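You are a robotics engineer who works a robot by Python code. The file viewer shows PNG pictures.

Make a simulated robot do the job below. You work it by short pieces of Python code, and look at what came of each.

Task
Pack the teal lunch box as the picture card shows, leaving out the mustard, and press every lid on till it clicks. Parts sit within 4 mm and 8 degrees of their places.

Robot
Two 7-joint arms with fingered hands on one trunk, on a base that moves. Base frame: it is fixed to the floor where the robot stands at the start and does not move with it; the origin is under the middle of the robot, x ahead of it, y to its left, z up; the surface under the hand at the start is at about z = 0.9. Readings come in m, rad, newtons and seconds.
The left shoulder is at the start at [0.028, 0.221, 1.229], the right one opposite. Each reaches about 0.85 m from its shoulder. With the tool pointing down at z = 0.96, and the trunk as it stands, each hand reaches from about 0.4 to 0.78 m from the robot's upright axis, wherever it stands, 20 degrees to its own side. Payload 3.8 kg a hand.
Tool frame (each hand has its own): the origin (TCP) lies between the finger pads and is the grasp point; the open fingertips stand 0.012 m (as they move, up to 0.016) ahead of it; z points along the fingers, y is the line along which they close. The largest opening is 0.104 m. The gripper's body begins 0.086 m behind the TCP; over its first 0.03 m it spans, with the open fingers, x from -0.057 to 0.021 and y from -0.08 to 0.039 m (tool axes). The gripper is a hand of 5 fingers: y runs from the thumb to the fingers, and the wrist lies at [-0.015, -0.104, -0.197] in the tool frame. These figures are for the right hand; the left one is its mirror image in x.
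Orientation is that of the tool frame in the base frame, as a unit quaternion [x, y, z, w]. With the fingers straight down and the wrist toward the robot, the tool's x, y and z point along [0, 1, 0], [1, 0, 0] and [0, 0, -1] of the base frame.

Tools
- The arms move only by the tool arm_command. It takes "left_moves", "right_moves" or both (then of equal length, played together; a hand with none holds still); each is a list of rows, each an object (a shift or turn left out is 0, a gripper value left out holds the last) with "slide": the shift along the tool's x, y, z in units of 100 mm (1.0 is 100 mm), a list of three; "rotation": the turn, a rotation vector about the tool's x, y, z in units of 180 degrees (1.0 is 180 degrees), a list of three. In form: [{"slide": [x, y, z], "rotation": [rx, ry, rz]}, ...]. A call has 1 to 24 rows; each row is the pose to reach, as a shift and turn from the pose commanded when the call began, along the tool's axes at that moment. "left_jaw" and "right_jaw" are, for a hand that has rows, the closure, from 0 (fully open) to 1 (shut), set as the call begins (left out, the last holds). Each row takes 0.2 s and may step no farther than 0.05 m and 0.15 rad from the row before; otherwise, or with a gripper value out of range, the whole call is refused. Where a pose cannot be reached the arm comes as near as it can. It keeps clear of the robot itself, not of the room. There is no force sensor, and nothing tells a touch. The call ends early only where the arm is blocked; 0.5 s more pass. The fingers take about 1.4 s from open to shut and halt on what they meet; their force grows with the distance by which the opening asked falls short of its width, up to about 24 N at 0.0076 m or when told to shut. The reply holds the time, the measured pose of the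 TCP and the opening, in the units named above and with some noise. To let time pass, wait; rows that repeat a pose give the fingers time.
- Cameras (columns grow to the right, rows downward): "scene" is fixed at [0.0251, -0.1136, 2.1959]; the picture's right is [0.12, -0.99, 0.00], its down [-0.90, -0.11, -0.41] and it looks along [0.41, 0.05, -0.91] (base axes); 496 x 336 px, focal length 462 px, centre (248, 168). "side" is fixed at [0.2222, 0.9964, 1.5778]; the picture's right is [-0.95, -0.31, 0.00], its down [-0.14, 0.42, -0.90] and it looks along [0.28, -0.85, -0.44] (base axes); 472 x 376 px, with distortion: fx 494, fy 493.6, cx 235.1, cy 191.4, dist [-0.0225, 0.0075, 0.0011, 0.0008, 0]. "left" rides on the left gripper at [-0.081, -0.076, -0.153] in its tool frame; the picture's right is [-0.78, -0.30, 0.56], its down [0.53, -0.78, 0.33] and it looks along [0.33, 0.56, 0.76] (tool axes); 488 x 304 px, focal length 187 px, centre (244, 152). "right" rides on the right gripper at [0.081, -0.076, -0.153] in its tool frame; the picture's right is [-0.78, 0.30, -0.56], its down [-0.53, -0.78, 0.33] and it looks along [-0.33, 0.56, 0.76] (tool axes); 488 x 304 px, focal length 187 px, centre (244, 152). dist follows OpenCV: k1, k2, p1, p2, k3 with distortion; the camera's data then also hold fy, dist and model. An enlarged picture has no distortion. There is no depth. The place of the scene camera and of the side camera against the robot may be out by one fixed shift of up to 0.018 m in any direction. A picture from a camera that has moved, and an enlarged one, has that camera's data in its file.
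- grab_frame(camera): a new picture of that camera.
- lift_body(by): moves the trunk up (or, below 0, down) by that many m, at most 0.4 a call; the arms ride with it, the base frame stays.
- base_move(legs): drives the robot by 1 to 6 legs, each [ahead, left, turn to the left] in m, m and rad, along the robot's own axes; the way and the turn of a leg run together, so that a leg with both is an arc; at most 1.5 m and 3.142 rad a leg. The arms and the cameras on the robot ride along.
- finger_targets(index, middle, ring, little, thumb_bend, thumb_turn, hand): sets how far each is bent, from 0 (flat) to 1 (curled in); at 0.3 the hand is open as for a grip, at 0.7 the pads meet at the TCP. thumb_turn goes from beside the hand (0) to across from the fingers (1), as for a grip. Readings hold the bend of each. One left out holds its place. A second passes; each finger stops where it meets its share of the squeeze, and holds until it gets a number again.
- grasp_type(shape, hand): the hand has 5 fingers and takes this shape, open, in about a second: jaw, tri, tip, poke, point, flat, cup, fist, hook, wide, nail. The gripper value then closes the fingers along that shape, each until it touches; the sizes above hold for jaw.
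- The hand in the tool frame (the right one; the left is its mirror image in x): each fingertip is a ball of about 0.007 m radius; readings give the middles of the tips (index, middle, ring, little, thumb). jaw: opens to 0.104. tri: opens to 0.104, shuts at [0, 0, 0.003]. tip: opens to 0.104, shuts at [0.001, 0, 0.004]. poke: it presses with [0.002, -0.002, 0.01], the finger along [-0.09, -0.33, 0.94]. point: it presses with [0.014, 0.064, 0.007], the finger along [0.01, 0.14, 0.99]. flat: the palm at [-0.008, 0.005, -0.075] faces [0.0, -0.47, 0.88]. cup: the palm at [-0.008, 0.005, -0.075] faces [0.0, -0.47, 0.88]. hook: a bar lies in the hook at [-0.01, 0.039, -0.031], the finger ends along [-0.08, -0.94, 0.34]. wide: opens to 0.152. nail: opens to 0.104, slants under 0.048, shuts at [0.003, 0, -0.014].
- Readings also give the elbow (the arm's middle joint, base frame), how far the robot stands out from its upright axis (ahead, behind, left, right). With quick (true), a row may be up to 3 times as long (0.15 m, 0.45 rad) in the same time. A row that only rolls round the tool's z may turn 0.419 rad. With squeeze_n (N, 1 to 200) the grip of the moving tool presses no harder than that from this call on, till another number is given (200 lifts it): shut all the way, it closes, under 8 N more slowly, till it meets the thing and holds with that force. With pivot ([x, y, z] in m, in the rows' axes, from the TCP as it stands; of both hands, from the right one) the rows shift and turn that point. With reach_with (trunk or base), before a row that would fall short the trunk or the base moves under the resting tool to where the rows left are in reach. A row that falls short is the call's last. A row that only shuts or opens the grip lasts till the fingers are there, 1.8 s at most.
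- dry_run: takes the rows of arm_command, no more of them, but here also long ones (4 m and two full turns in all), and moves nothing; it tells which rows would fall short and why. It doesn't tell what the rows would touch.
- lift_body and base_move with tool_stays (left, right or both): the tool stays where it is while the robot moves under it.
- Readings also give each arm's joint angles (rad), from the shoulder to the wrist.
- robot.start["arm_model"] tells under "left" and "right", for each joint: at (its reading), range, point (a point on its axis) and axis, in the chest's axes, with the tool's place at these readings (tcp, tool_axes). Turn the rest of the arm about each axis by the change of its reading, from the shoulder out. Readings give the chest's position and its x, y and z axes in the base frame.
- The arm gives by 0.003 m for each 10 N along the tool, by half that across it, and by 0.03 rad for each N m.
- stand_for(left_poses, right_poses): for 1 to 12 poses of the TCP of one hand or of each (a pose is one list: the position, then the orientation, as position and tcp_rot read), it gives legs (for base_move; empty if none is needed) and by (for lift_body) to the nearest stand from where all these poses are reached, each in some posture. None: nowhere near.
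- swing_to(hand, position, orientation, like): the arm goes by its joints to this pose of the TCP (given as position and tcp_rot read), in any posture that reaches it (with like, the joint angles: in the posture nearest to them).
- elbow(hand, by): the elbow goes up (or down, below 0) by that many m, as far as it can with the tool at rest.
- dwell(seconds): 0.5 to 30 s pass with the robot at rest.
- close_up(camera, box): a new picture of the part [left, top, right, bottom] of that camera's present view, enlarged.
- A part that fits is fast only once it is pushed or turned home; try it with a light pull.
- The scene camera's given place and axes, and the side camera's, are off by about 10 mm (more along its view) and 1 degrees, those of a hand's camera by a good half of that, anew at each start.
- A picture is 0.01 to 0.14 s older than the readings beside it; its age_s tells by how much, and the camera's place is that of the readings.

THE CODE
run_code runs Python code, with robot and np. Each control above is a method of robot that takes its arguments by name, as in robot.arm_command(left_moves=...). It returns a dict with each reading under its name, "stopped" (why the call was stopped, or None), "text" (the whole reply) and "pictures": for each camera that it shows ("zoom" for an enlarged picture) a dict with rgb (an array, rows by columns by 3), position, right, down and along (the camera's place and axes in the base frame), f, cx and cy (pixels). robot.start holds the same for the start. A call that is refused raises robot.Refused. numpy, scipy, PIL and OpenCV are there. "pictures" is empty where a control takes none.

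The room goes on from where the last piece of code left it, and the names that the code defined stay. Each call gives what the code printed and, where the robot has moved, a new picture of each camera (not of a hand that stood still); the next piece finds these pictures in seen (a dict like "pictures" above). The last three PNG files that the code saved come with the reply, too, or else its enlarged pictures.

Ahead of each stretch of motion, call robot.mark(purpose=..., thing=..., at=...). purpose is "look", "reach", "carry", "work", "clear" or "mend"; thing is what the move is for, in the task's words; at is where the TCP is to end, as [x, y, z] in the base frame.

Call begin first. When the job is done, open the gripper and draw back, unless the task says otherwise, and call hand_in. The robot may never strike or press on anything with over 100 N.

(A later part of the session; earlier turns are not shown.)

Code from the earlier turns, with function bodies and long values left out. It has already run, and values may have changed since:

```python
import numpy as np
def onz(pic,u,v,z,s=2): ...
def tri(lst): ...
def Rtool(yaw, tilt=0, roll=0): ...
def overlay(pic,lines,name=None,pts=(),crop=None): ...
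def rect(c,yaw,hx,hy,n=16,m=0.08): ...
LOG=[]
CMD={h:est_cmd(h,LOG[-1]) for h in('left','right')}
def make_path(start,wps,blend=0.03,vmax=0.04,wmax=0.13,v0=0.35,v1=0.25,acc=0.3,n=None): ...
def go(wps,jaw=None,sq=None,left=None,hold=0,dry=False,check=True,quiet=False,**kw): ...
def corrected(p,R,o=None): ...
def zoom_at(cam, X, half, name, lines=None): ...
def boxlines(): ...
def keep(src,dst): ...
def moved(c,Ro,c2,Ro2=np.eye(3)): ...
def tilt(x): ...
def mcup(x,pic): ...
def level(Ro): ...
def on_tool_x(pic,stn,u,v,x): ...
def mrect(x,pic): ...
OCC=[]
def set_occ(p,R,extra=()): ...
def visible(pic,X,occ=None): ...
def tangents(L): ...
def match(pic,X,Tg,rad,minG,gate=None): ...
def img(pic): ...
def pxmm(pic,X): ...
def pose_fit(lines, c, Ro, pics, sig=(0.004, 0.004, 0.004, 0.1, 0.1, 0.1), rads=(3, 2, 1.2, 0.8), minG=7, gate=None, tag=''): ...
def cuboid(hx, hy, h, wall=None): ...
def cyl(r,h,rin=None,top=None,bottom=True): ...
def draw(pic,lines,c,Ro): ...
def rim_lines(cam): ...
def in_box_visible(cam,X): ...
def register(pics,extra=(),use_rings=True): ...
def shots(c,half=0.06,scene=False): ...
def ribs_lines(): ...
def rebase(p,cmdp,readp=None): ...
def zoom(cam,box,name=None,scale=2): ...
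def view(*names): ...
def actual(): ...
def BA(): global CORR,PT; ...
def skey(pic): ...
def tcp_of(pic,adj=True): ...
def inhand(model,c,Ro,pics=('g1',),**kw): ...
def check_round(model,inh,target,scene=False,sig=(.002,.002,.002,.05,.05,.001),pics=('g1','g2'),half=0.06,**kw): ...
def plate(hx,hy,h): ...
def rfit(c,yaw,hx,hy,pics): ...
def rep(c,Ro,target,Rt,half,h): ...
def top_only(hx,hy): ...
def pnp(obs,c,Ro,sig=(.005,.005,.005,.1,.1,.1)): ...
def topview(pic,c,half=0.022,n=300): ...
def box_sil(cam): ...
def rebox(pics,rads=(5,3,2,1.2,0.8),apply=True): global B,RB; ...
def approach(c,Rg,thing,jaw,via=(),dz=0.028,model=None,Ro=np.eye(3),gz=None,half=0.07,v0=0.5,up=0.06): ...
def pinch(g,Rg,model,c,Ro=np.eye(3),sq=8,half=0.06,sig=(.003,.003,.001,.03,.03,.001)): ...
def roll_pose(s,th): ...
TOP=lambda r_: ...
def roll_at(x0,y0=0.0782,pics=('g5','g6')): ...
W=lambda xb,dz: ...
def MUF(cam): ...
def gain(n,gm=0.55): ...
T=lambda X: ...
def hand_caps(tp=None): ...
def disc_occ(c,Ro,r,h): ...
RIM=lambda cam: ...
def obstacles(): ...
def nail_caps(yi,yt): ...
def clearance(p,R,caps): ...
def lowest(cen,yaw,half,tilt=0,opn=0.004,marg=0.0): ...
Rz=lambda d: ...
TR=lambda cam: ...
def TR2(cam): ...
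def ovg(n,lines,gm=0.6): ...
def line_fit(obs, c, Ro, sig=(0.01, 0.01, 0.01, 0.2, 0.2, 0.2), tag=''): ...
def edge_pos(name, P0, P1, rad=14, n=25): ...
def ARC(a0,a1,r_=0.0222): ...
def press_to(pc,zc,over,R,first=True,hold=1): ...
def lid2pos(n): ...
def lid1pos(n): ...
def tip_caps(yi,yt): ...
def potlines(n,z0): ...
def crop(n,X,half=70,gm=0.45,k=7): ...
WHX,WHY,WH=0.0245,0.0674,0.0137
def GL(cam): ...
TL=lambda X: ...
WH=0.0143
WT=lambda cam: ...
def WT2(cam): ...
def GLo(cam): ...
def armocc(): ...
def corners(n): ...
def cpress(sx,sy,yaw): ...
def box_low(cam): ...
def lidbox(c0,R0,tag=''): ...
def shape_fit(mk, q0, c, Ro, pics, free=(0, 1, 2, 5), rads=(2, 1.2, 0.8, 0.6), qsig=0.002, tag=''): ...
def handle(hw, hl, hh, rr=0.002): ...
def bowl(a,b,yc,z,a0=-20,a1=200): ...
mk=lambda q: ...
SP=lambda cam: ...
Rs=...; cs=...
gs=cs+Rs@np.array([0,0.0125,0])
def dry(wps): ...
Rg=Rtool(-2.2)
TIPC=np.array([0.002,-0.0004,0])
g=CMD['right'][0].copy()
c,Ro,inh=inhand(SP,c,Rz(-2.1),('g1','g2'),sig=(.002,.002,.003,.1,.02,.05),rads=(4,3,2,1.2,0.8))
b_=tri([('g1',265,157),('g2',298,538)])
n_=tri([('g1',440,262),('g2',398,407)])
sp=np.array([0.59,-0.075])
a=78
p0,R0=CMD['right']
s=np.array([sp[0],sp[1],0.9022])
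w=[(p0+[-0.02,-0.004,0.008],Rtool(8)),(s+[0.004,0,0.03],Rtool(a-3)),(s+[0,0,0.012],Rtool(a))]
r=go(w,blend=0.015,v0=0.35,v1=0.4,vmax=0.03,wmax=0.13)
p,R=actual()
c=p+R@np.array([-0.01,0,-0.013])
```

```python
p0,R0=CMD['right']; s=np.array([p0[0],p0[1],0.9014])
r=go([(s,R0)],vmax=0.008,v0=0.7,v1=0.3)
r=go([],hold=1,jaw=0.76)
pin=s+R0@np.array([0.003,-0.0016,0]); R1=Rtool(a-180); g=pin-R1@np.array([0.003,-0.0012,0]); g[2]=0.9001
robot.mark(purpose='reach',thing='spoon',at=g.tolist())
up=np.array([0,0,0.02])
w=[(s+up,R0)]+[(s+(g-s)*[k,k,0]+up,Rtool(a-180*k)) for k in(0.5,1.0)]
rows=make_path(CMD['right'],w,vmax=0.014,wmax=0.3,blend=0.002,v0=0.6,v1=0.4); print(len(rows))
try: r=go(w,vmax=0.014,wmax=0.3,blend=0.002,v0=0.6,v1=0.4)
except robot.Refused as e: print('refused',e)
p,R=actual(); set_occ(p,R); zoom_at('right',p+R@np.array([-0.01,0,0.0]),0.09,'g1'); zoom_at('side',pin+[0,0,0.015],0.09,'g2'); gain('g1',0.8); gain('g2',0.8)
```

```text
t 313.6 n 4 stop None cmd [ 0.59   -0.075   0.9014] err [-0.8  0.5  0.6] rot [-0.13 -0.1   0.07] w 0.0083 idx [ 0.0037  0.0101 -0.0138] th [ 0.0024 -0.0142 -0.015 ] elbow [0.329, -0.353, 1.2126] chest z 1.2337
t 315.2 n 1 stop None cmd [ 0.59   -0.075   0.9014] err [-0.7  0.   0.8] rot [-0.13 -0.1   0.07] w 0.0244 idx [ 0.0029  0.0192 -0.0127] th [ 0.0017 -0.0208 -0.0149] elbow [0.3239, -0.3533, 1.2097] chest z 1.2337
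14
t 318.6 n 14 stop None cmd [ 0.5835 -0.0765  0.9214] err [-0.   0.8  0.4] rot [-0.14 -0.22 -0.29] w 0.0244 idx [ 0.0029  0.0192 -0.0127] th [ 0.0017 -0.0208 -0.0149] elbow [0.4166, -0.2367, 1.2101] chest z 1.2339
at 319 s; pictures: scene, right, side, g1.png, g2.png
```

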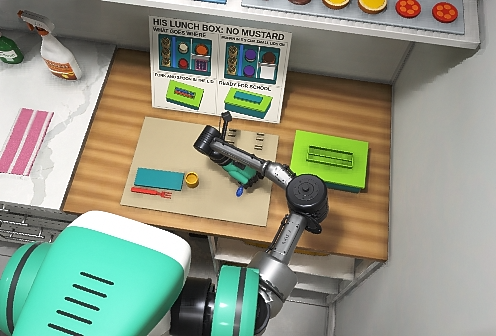

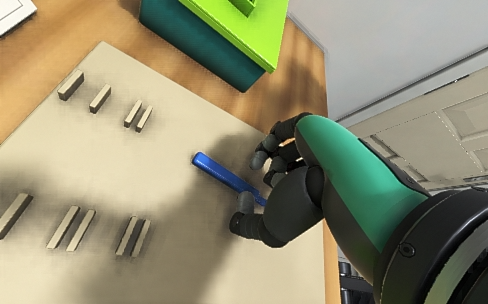

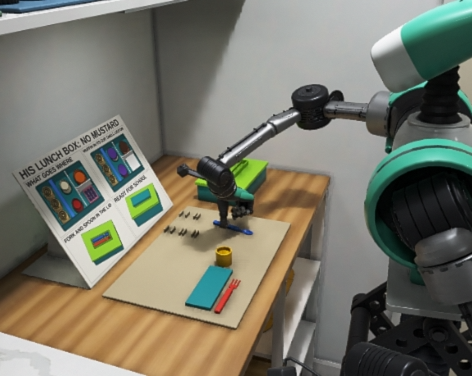

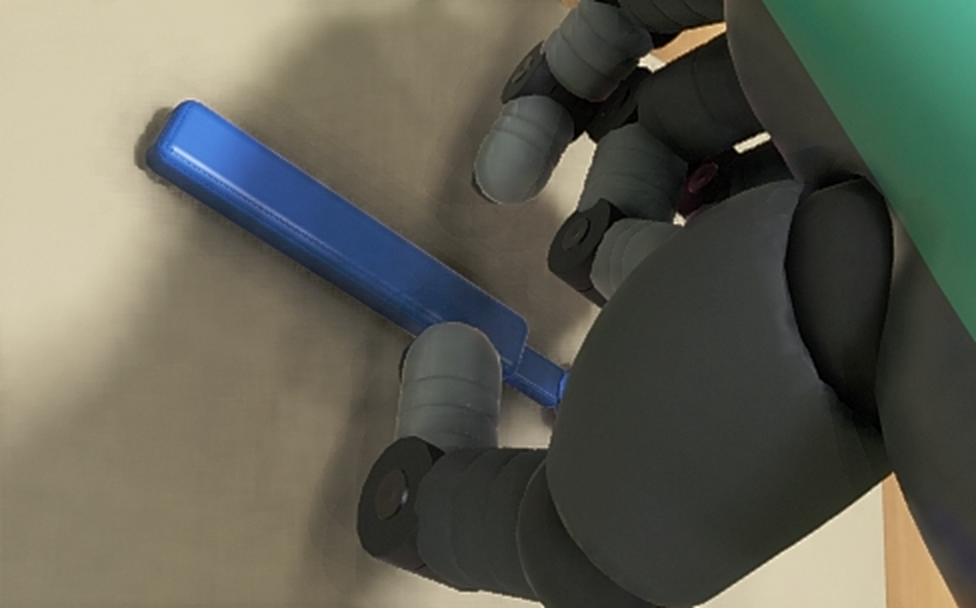

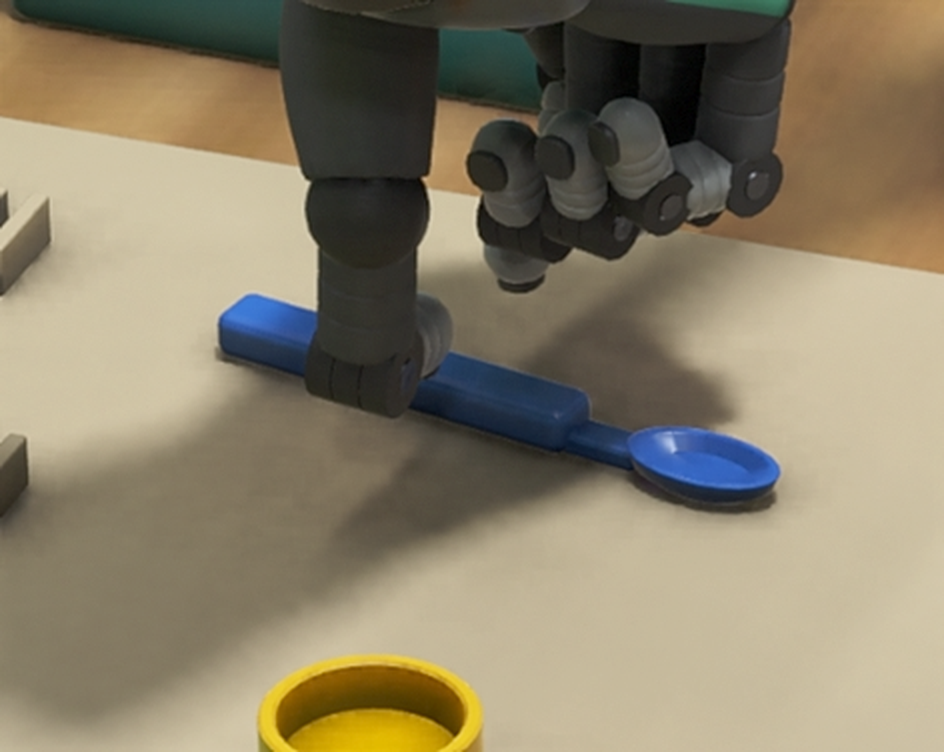

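```python
SH=lambda cam: handle(0.006,0.0385,0.005)(cam)
SP2=lambda cam: SH(cam)+[bowl(0.0093,0.0156,0.0667,0.0014)]
p,R=tcp_of('g1'); set_occ(p,R); c0_=pin*[1,1,0]+[0,0,0.9148]+Rz(a)@np.array([0,-0.0128,0])
c,Ro=pose_fit(SP2,c0_,Rz(a),['g1','g2'],sig=(.003,.003,.0003,.0001,.0001,.05),rads=(3,2,1,0.6),tag='spoon laid')
overlay('g1',draw('g1',SP2,c,Ro),name='a1')
ys=np.degrees(np.arctan2(Ro[1,0],Ro[0,0])); R1=Rtool(ys-180); gs=c+Ro@np.array([0,0.0125,0])
g=np.array([gs[0],gs[1],0.9001])-R1@np.array([0.003,-0.0010,0]); print(g-CMD['right'][0])
assert np.linalg.norm((g-CMD['right'][0])[:2])<0.005
r=go([(g,R1)],vmax=0.012,v0=0.6,v1=0.25)
r=go([],hold=2,jaw=1.0,sq=5)
robot.mark(purpose='carry',thing='spoon',at=[0.667,-0.32,0.97])
r=go([(g+[0,0,0.028],R1)],vmax=0.008,v0=0.6,v1=1.0)
p,R=actual(); set_occ(p,R); c=c+[0,0,0.0267]; zoom_at('right',c,0.08,'g1'); zoom_at('side',c+Ro@np.array([0,0.02,0]),0.08,'g2')
c,Ro,inh=inhand(SP2,c,Ro,('g1','g2'),sig=(.002,.002,.001,.03,.03,.03),rads=(2.5,1.5,1,0.7)); print(inh[0])
for k in('g1','g2'): overlay(k,draw(k,SP2,c,Ro),name=k)
```

```text
fit spoon laid c [ 0.6006 -0.0795  0.9139] d [ 1.4 -0.9 -0.9] tilt [-0. -0.] yaw 76.1 n 133 inl 0.98
[ 0.0018 -0.0002 -0.0213]
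t 319.6 n 4 stop None cmd [ 0.5853 -0.0767  0.9001] err [ 1.  -1.7  0.7] rot [-0.03 -0.23  0.03] w 0.0246 idx [ 0.0031  0.0188 -0.0143] th [ 0.0017 -0.0208 -0.0149] elbow [0.4181, -0.2263, 1.2083] chest z 1.2342
t 320.5 n 2 stop None cmd [ 0.5853 -0.0767  0.9001] err [ 0.5 -2.   1.2] rot [-0.04 -0.34  0.03] w 0.0095 idx [ 0.0028  0.0098 -0.0135] th [ 0.0012 -0.0143 -0.0134] elbow [0.4202, -0.2249, 1.2078] chest z 1.2342
t 322.1 n 5 stop None cmd [ 0.5853 -0.0767  0.9281] err [-1.2 -0.5 -0.2] rot [-0.03 -0.23  0.03] w 0.0089 idx [ 0.0045  0.0099 -0.014 ] th [ 0.003  -0.0139 -0.0153] elbow [0.4188, -0.225, 1.2348] chest z 1.2338
 fit  c [ 0.6006 -0.0804  0.9399] d [-0.  -0.9 -0.7] tilt [ 2.2 -1.1] yaw 76.2 n 130 inl 0.95
[ 0.0161 -0.0003 -0.0121]
at 322 s; pictures: scene, right, side, a1.png, g1.png, g2.png
```

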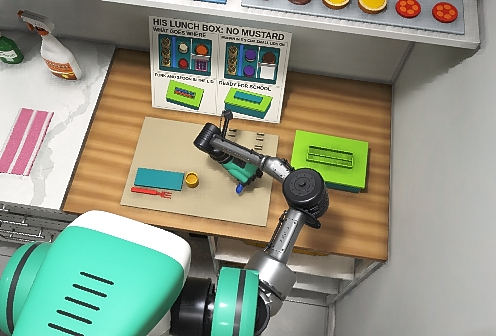

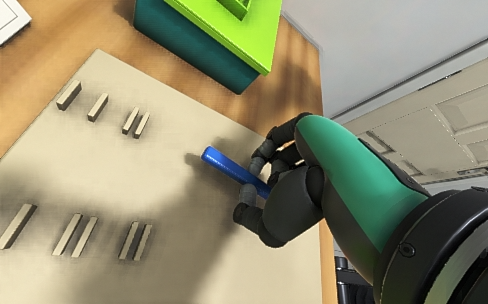

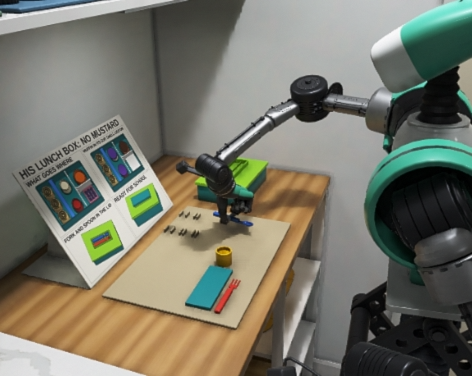

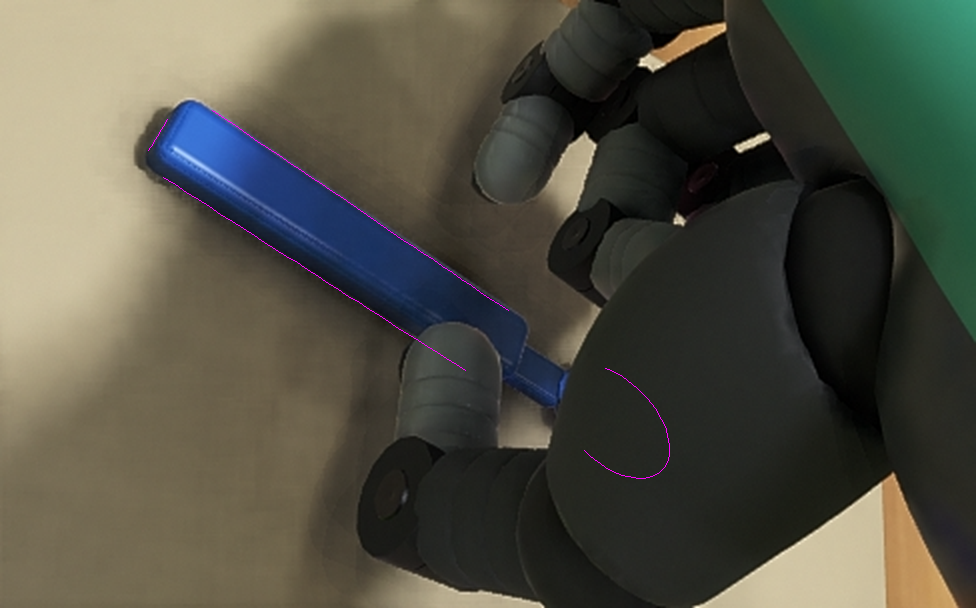

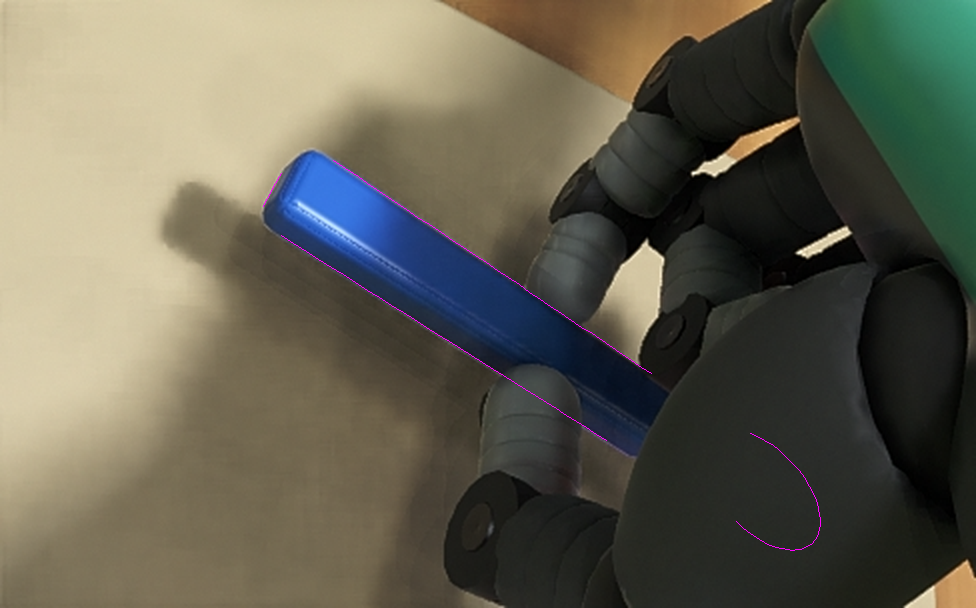

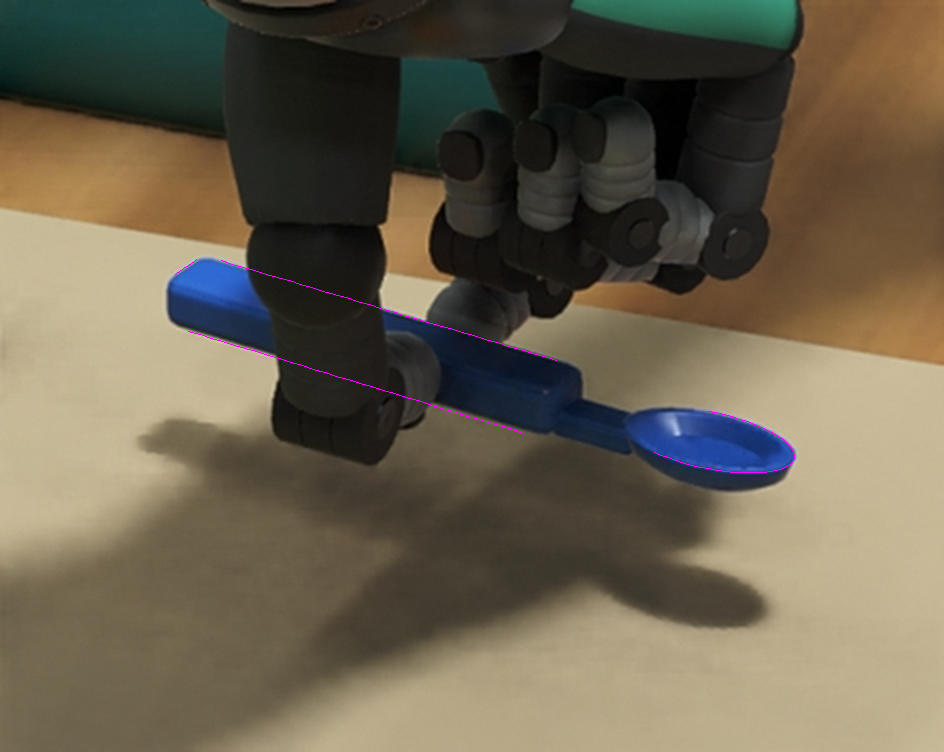

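```python
cL,RL=lidbox([0.656,-0.32,0.9639],Rz(-4.4),'now'); yL_=np.degrees(np.arctan2(RL[1,0],RL[0,0])); RL=Rz(yL_); cL[2]=0.9639
lidf=lambda v: cL+RL@np.array(v,float); tol_=lambda X:(np.array(X)-cL)@RL
inS=(np.array([0.0161,-0.001,-0.0128]),np.array([[0,-1,0],[-1,0,0],[0,0,-1.]]))
print(np.linalg.det(inS[1]),inh[1].round(3))
def util_pose(xs,yc,ztip,pitch,ins):
    Rq=Rtool(yL_,0,pitch); p=lidf([xs,yc,0])-Rq@ins[0]; p[2]=ztip+(Rq@np.array([0.003,0,-0.0078]))[2]*-1; return p,Rq
gS,RS=util_pose(0.0113,0.0222,0.9790,7,inS); print(gS)
p0,R0=CMD['right']
robot.mark(purpose='carry',thing='spoon',at=gS.tolist())
w=[(np.array([0.60,-0.10,0.985]),Rtool(-75)),(np.array([0.635,-0.2,1.0]),Rtool(-40,0,3)),(gS+[0,0.005,0.03],RS),(gS+[0,0,0.014],RS)]
r=go(w,blend=0.025,v0=0.35,v1=0.25,vmax=0.035,wmax=0.13)
def ucheck(model,ins,sig=(.002,.002,.001,.03,.01,.03)):
    p,R=actual(); c=p+R@ins[0]; Ro=R@ins[1]; zoom_at('right',c,0.085,'g1'); zoom_at('side',c+Ro@np.array([0,0.02,0]),0.065,'g2')
    c,Ro,ih=inhand(model,c,Ro,('g1','g2'),sig=sig,rads=(2.5,1.5,1,0.7)); print(' in hand',ih[0])
    print(' handle end',(tol_(c+Ro@np.array([0,-0.0385,0]))*1000).round(1),'head',(tol_(c+Ro@np.array([0,0.0667,0]))*1000).round(1),'tip',(tol_(c+Ro@np.array([0,0.0823,0]))*1000).round(1))
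    well=[l+[0,0,WH] for l in rect([0,0,0],0,WHX,WHY,n=8,m=0)]; well=[l@RL.T+cL for l in well]
    for k in('g1','g2'): overlay(k,draw(k,model,c,Ro)+well,name=k)
    return c,Ro,ih
c,Ro,inh=ucheck(SP2,inS)
```

```text
fit lid now c [ 0.6567 -0.3208  0.9643] d [ 0.7 -0.8  0.4] tilt [ 0.3 -0.3] yaw -4.3 n 136 inl 1.00
  corner heights FL NL FR NR [np.float64(6.5), np.float64(5.9), np.float64(5.2), np.float64(4.5)]
1.0 [[ 0.001 -1.    -0.005]
 [-0.999 -0.001  0.041]
 [-0.041  0.005 -0.999]]
[ 0.6695 -0.3139  0.9709]
t 325.8 n 17 stop None cmd [ 0.6695 -0.3139  0.9849] err [ 0.8 -2.   0.7] rot [-0.28 -0.29 -0.02] w 0.0089 idx [ 0.0045  0.0099 -0.014 ] th [ 0.003  -0.0139 -0.0153] elbow [0.2426, -0.397, 1.244] chest z 1.2371
 fit  c [ 0.6687 -0.2991  1.0019] d [-1.1  0.6  2.3] tilt [7.4 4.3] yaw 176.4 n 125 inl 0.97
 in hand [ 0.0169 -0.0022 -0.015 ]
 handle end [10.4 60.7 42.7] head [ 10.5 -43.7  29.8] tip [ 10.5 -59.2  27.9]
at 326 s; pictures: scene, right, side, g1.png, g2.png
```

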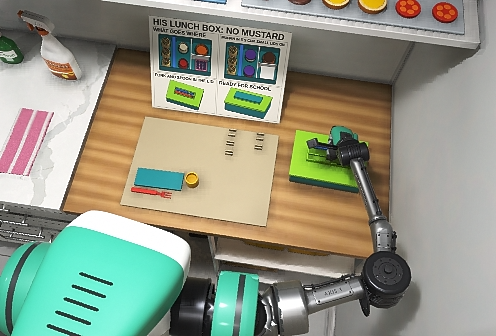

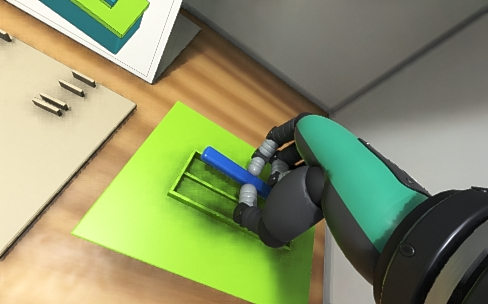

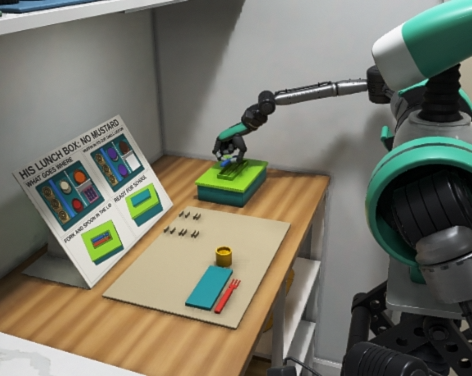

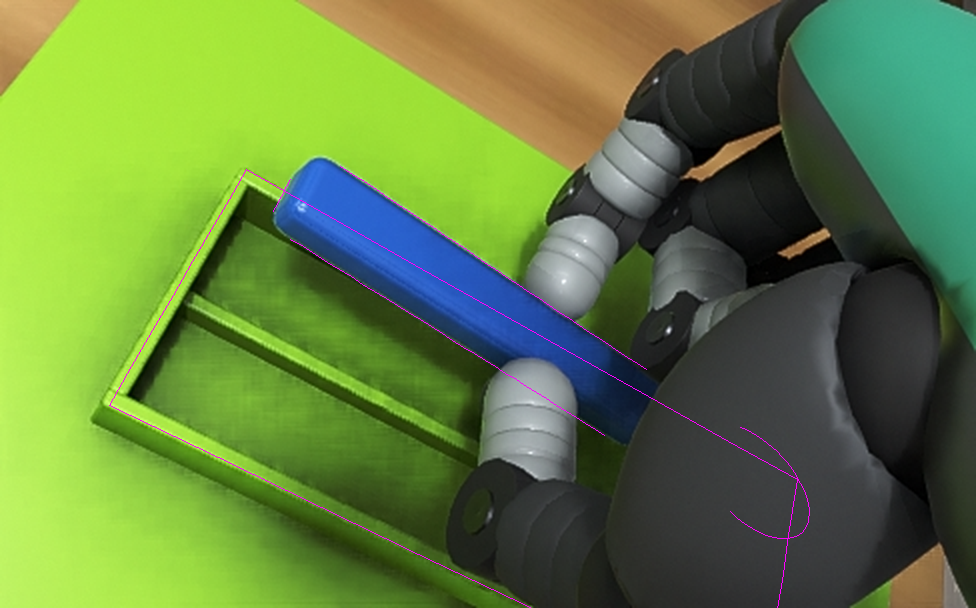

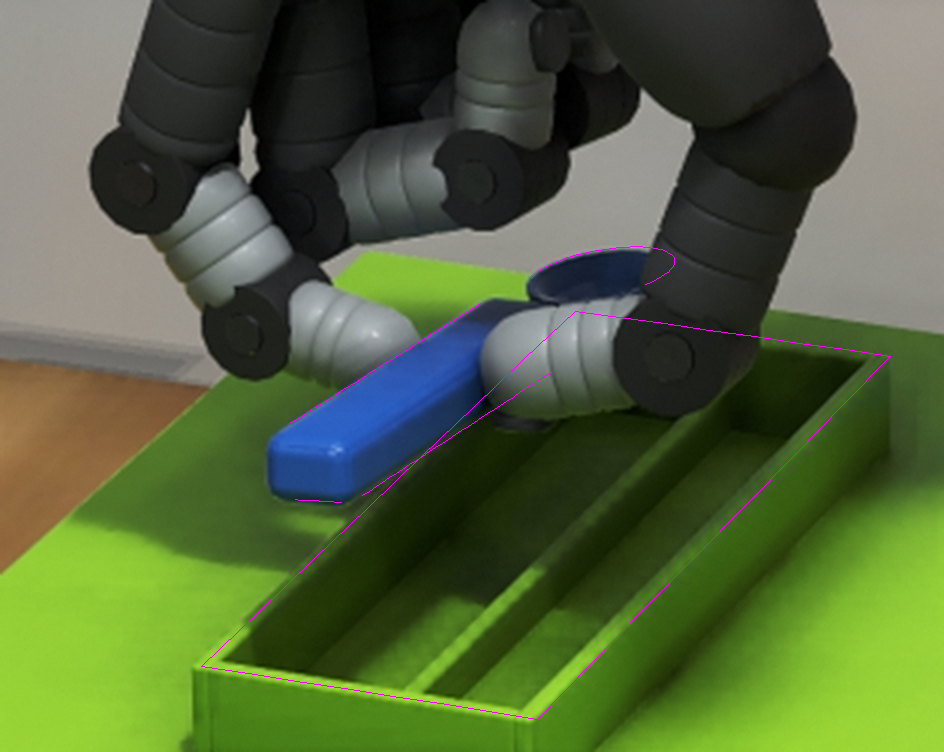

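```python
cS,RoS,ihS=c,Ro,inh
c2,R2=lidbox([0.6567,-0.3205,0.9639],Rz(-4.3),'now')
overlay('g5',draw('g5',GLo,c2,R2),name='g5')
for n in('gp','gA','g5'):
    print(n,'lid bottom',[float(edge_pos(n,*ab,8)) for ab in(((135,471),(220,484)),((510,534),(595,548)),((640,522),(700,451)),((790,347),(850,277)))],'box bottom',[float(edge_pos(n,*ab,8)) for ab in(((175,638),(260,652)),((480,692),(565,706)),((640,676),(700,600)),((780,499),(835,430)))])
```

```text
fit lid now c [ 0.657  -0.3205  0.9639] d [ 0.3 -0.  -0. ] tilt [ 0.1 -0.2] yaw -4.5 n 167 inl 1.00
  corner heights FL NL FR NR [np.float64(5.5), np.float64(5.1), np.float64(5.0), np.float64(4.6)]
gp lid bottom [1.6, 1.3, 1.0, 2.5] box bottom [2.3, 2.4, 1.7, 5.0]
gA lid bottom [1.2, 1.2, 0.8, 2.7] box bottom [1.9, 2.0, 1.6, 2.5]
g5 lid bottom [0.0, 0.4, -1.7, 1.0] box bottom [0.5, 1.3, -1.8, 3.5]
at 326 s; pictures: g5.png
```

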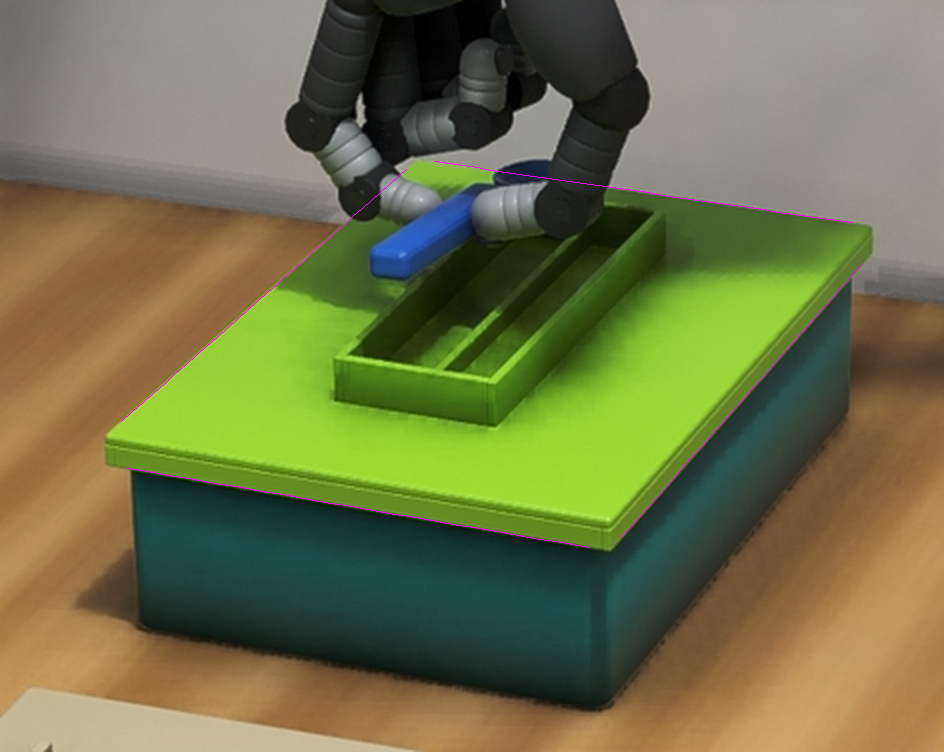

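```python
cL=np.array([c2[0],c2[1],0.9639]); yL_=np.degrees(np.arctan2(R2[1,0],R2[0,0])); RL=Rz(yL_)
p0,R0=CMD['right']; e=tol_(cS+RoS@np.array([0,0.022,0])); print(e)
d=RL@np.array([0.0113-e[0],0-e[1],0])
r=go([(p0+d+[0,0,-0.0142],R0)],vmax=0.008,v0=0.6,v1=0.3)
c,Ro,inh=ucheck(SP2,(0.5*(ihS[0]+inS[0]),inS[1]))
```

```text
[0.0102 0.0004 0.0353]
t 327.0 n 4 stop None cmd [ 0.6706 -0.3145  0.9707] err [-1.   0.6  0.6] rot [-0.28 -0.29 -0.02] w 0.0089 idx [ 0.0045  0.0099 -0.014 ] th [ 0.003  -0.0139 -0.0153] elbow [0.2474, -0.3957, 1.2473] chest z 1.2349
 fit  c [ 0.6696 -0.2992  0.987 ] d [-0.6  0.3  0.9] tilt [7.5 2. ] yaw 176.5 n 126 inl 0.98
 in hand [ 0.0169 -0.0022 -0.0148]
 handle end [10.5 60.4 28.1] head [ 11.7 -43.9  14.5] tip [ 11.9 -59.4  12.5]
at 327 s; pictures: scene, right, side, g1.png, g2.png
```

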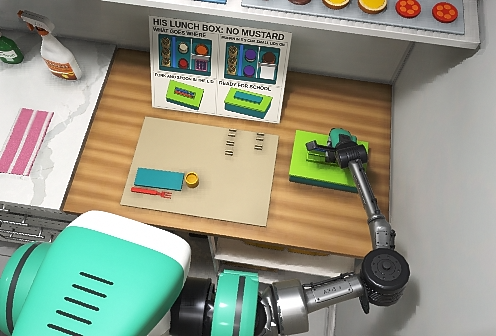

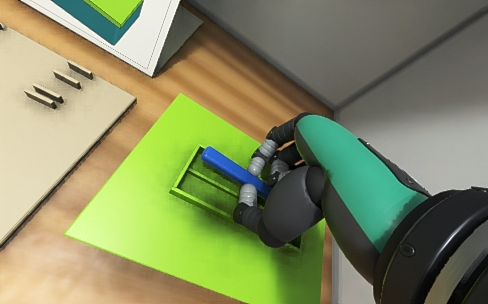

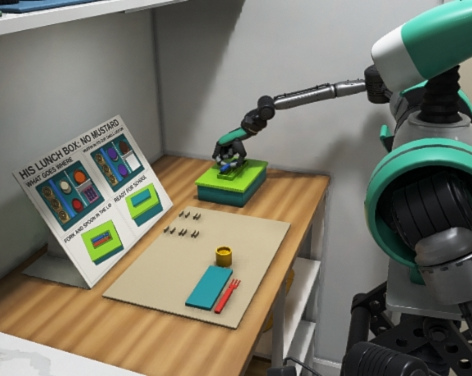

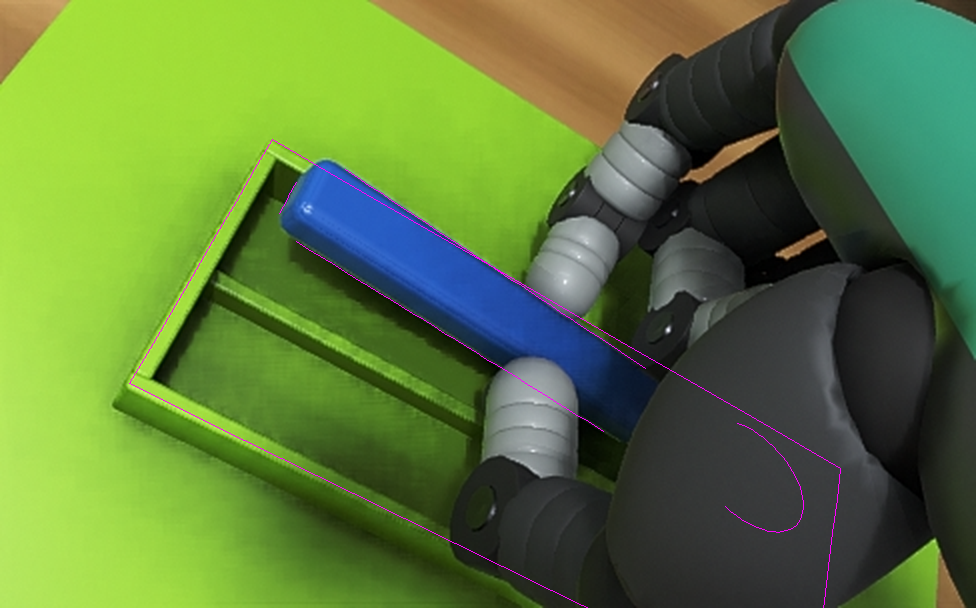

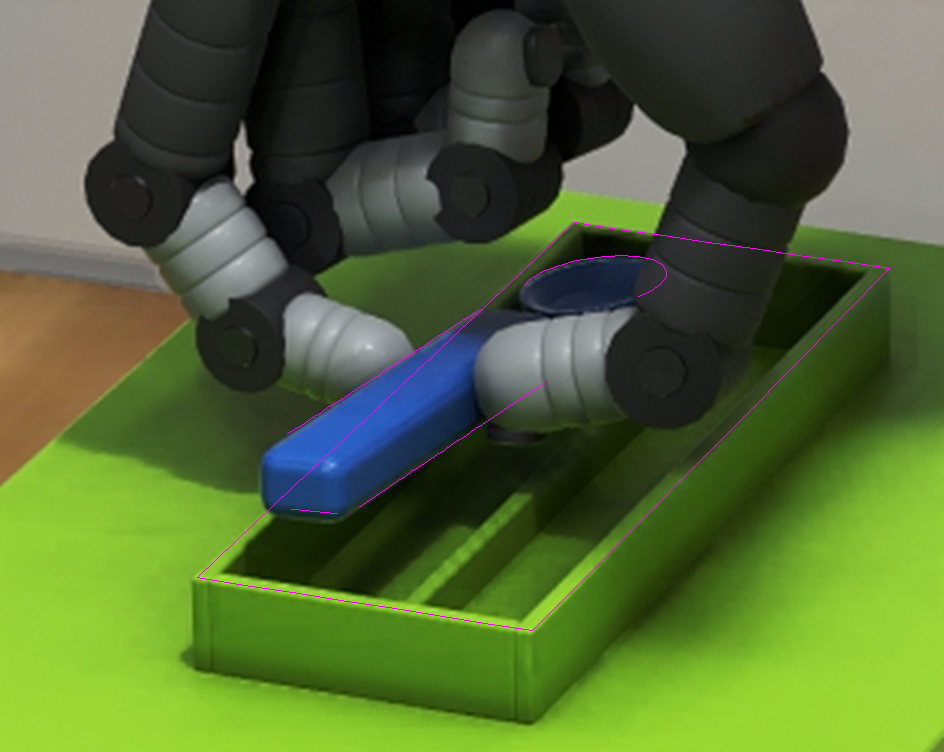

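```python
r=go([],hold=1,jaw=0.78)
cq=lidf([0.0113,0.022,0.0056]); Rq=RL@Rz(180)
p,R=actual(); set_occ(p,R); zoom_at('right',cq,0.085,'g1'); zoom_at('side',cq+[0,-0.02,0.005],0.065,'g2'); zoom('scene',[300,135,362,177],'g4')
gain('g1',0.7); gain('g2',0.7); view('g4')
```

```text
t 328.6 n 1 stop None cmd [ 0.6706 -0.3145  0.9707] err [-0.8  0.6  0.7] rot [-0.28 -0.29 -0.02] w 0.0229 idx [ 0.0025  0.019  -0.0132] th [ 0.0032 -0.0195 -0.0155] elbow [0.2474, -0.3957, 1.2473] chest z 1.2349
at 329 s; pictures: scene, right, side, g1.png, g2.png, g4.png
```

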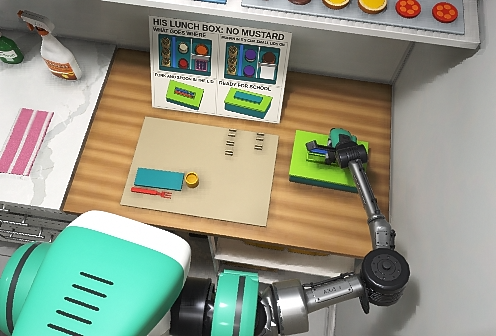

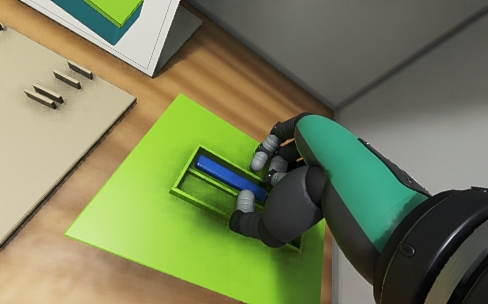

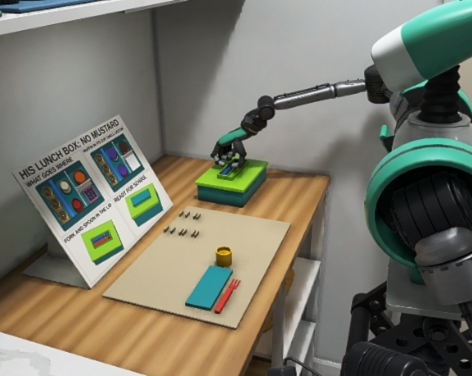

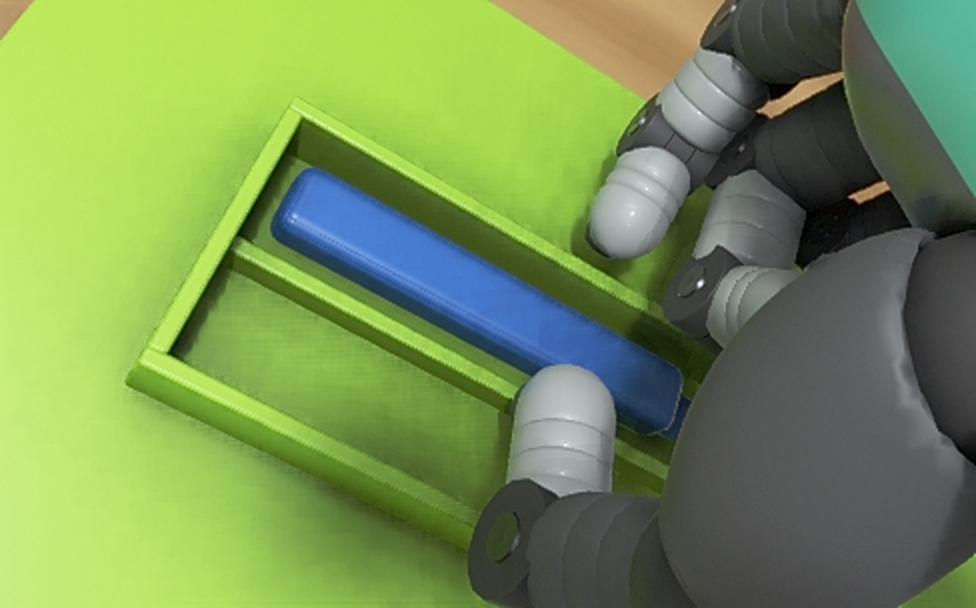

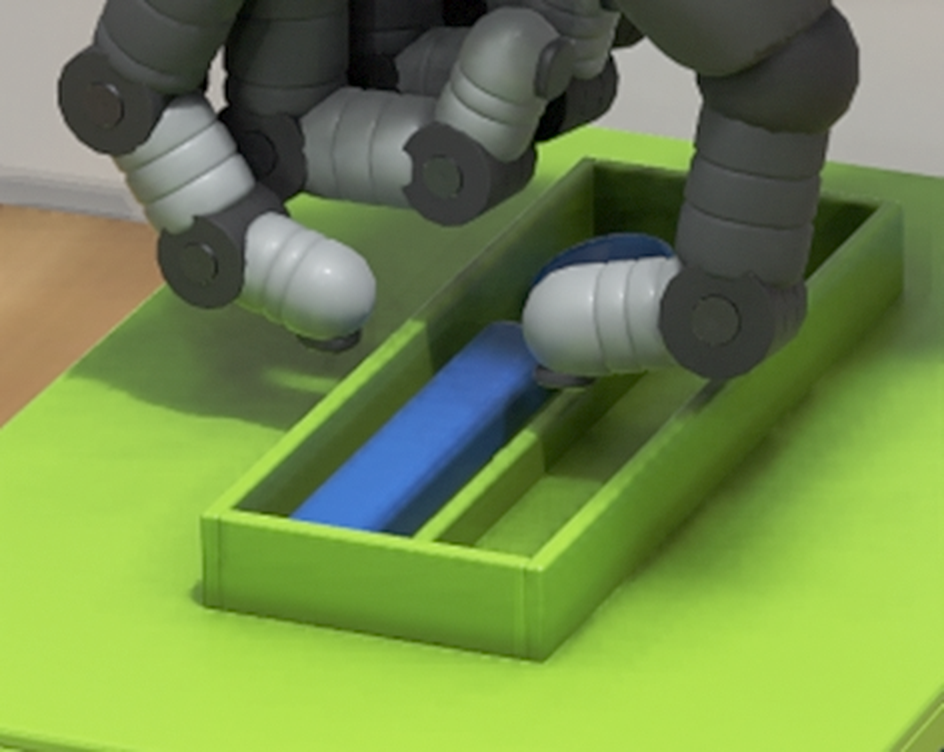

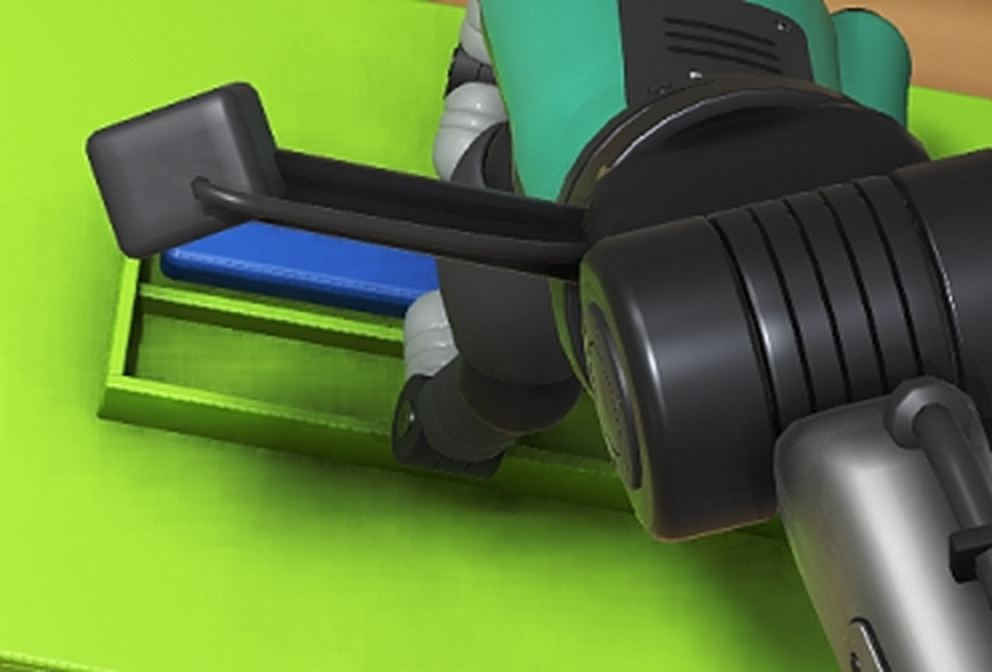

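```python
OCC[:]=[]
zoom('side',[175,255,265,327],'g2'); zoom('scene',[126,161,192,205],'g4')
cf,Rf=pose_fit(SH,[0.5,0.218,0.9146],Rz(178),['g2','g4'],sig=(.01,.01,.0002,.0001,.0001,.1),rads=(6,4,2,1,0.6),tag='fork')
CV=cuboid(0.028,0.0709,0.0085)
cc_,Rc_=pose_fit(CV,[0.5495,0.1825,0.918],Rz(-0.8),['g2','g4'],sig=(.004,.004,.0005,.002,.002,.05),rads=(3,2,1,0.6),tag='cover')
for k in('g2','g4'): overlay(k,draw(k,SH,cf,Rf)+draw(k,CV,cc_,Rc_),name=k)
TF=lambda X:((X-cf)@Rf*1000).round(1)
print('tines',[TF(onz('g2',u,v,0.9155)) for u,v in((616,248),(648,255),(681,262))],'head',[TF(onz('g2',u,v,0.9155)) for u,v in((563,328),(642,343))])
print('gap at CoM',((cf+Rf@np.array([0,0.011,0])-cc_)@Rc_)*1000)
```

```text
fit fork c [0.5055 0.2219 0.9136] d [ 5.5  3.9 -1. ] tilt [-0.  0.] yaw 177.6 n 139 inl 0.85
 fit cover c [0.5493 0.1833 0.9186] d [-0.2  0.8  0.6] tilt [ 0.  -0.4] yaw -1.0 n 217 inl 1.00
tines [array([-6.1, 79.9,  1.9]), array([ 1.2, 79.8,  1.9]), array([ 8.7, 79.8,  1.9])] head [array([-7. , 50.1,  1.9]), array([10.3, 50.7,  1.9])]
gap at CoM [-44.7683  26.8071  -4.8105]
at 329 s; pictures: g2.png, g4.png
```

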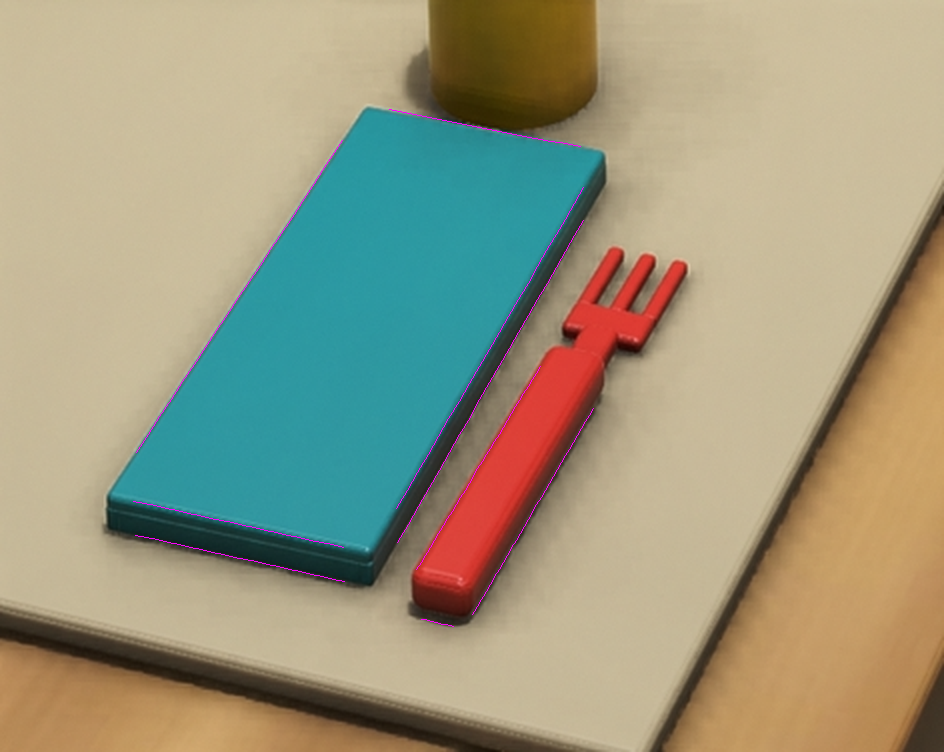

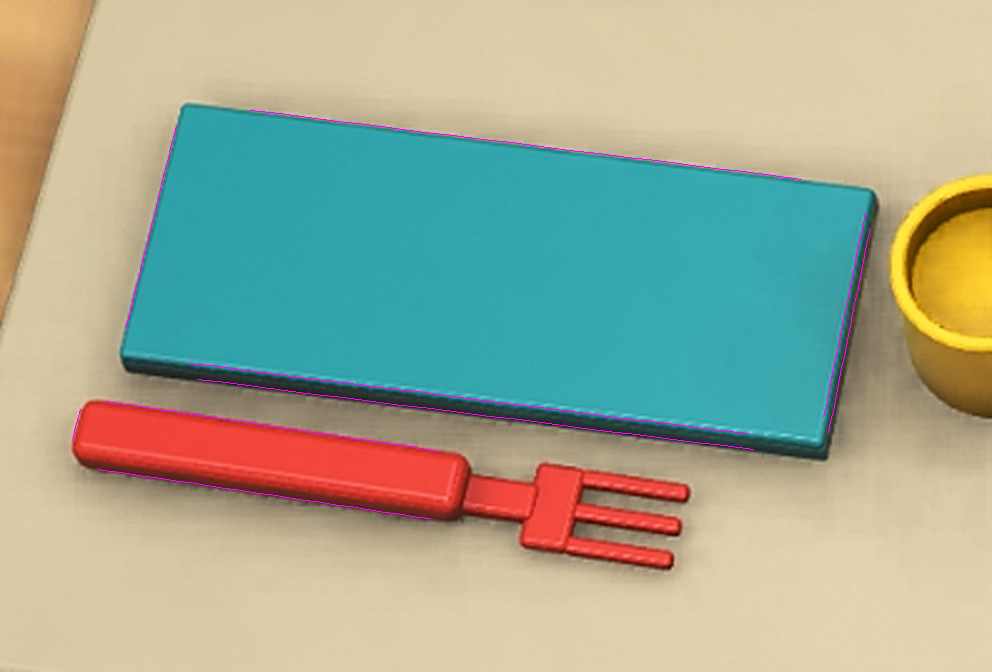

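```python
cf=np.array([0.5052,0.2215,0.9143]); Rf=Rz(177.6); Rg=Rtool(-2.4)
com=cf+Rf@np.array([0,0.009,0]); xh=Rg[:,1]      # toward the cover
idx=com+xh*(0.006+0.0058)                            # where the index tip's middle goes
g=idx-Rg@np.array([0.0027,0.019,0]); g[2]=0.9097
robot.mark(purpose='reach',thing='fork',at=g.tolist())
p0,R0=CMD['right']
w=[(p0+[0,0.003,0.03],R0),(np.array([0.60,-0.12,1.0]),Rg),(np.array([0.52,0.12,0.985]),Rg),(g+[0,0,0.045],Rg),(g+[0,0,0.011],Rg)]
r=go(w,blend=0.03,v0=0.35,v1=0.25,vmax=0.042)
print(r['right_fingertips'])
p,R=actual(); set_occ(p,R); zoom_at('right',com+[0,0.01,0],0.075,'g1'); zoom_at('side',com+[0,0,0.008],0.05,'g2')
c,Ro=pose_fit(SH,cf,Rf,['g1'],sig=(.002,.002,.0001,.0001,.0001,.03),rads=(1.5,1,0.6),tag='fork hand'); overlay('g1',draw('g1',SH,c,Ro),name='g1'); gain('g2',0.7)
print('index tip to fork axis',((p+R@np.array(r['right_fingertips'][0])-c)@Ro*1000).round(1))
zoom('scene',[300,135,362,177],'g4'); view('g4')
```

```text
t 332.7 n 18 stop None cmd [0.4975 0.2101 0.9207] err [1.5 1.2 3.2] rot [-0.08  0.08  0.13] w 0.023 idx [ 0.0025  0.019  -0.0132] th [ 0.0032 -0.0195 -0.0155] elbow [0.4358, -0.1028, 1.2447] chest z 1.2354
[[0.0025, 0.019, -0.0132], [-0.0083, -0.0039, -0.0477], [-0.0254, -0.0069, -0.0557], [-0.0356, -0.0079, -0.0619], [0.0032, -0.0195, -0.0155]]
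 fit fork hand c [0.5045 0.2221 0.9143] d [-0.7  0.6 -0. ] tilt [-0. -0.] yaw 177.9 n 59 inl 0.98
index tip to fork axis [-13.3   9.1  20. ]
at 333 s; pictures: scene, right, side, g1.png, g2.png, g4.png
```

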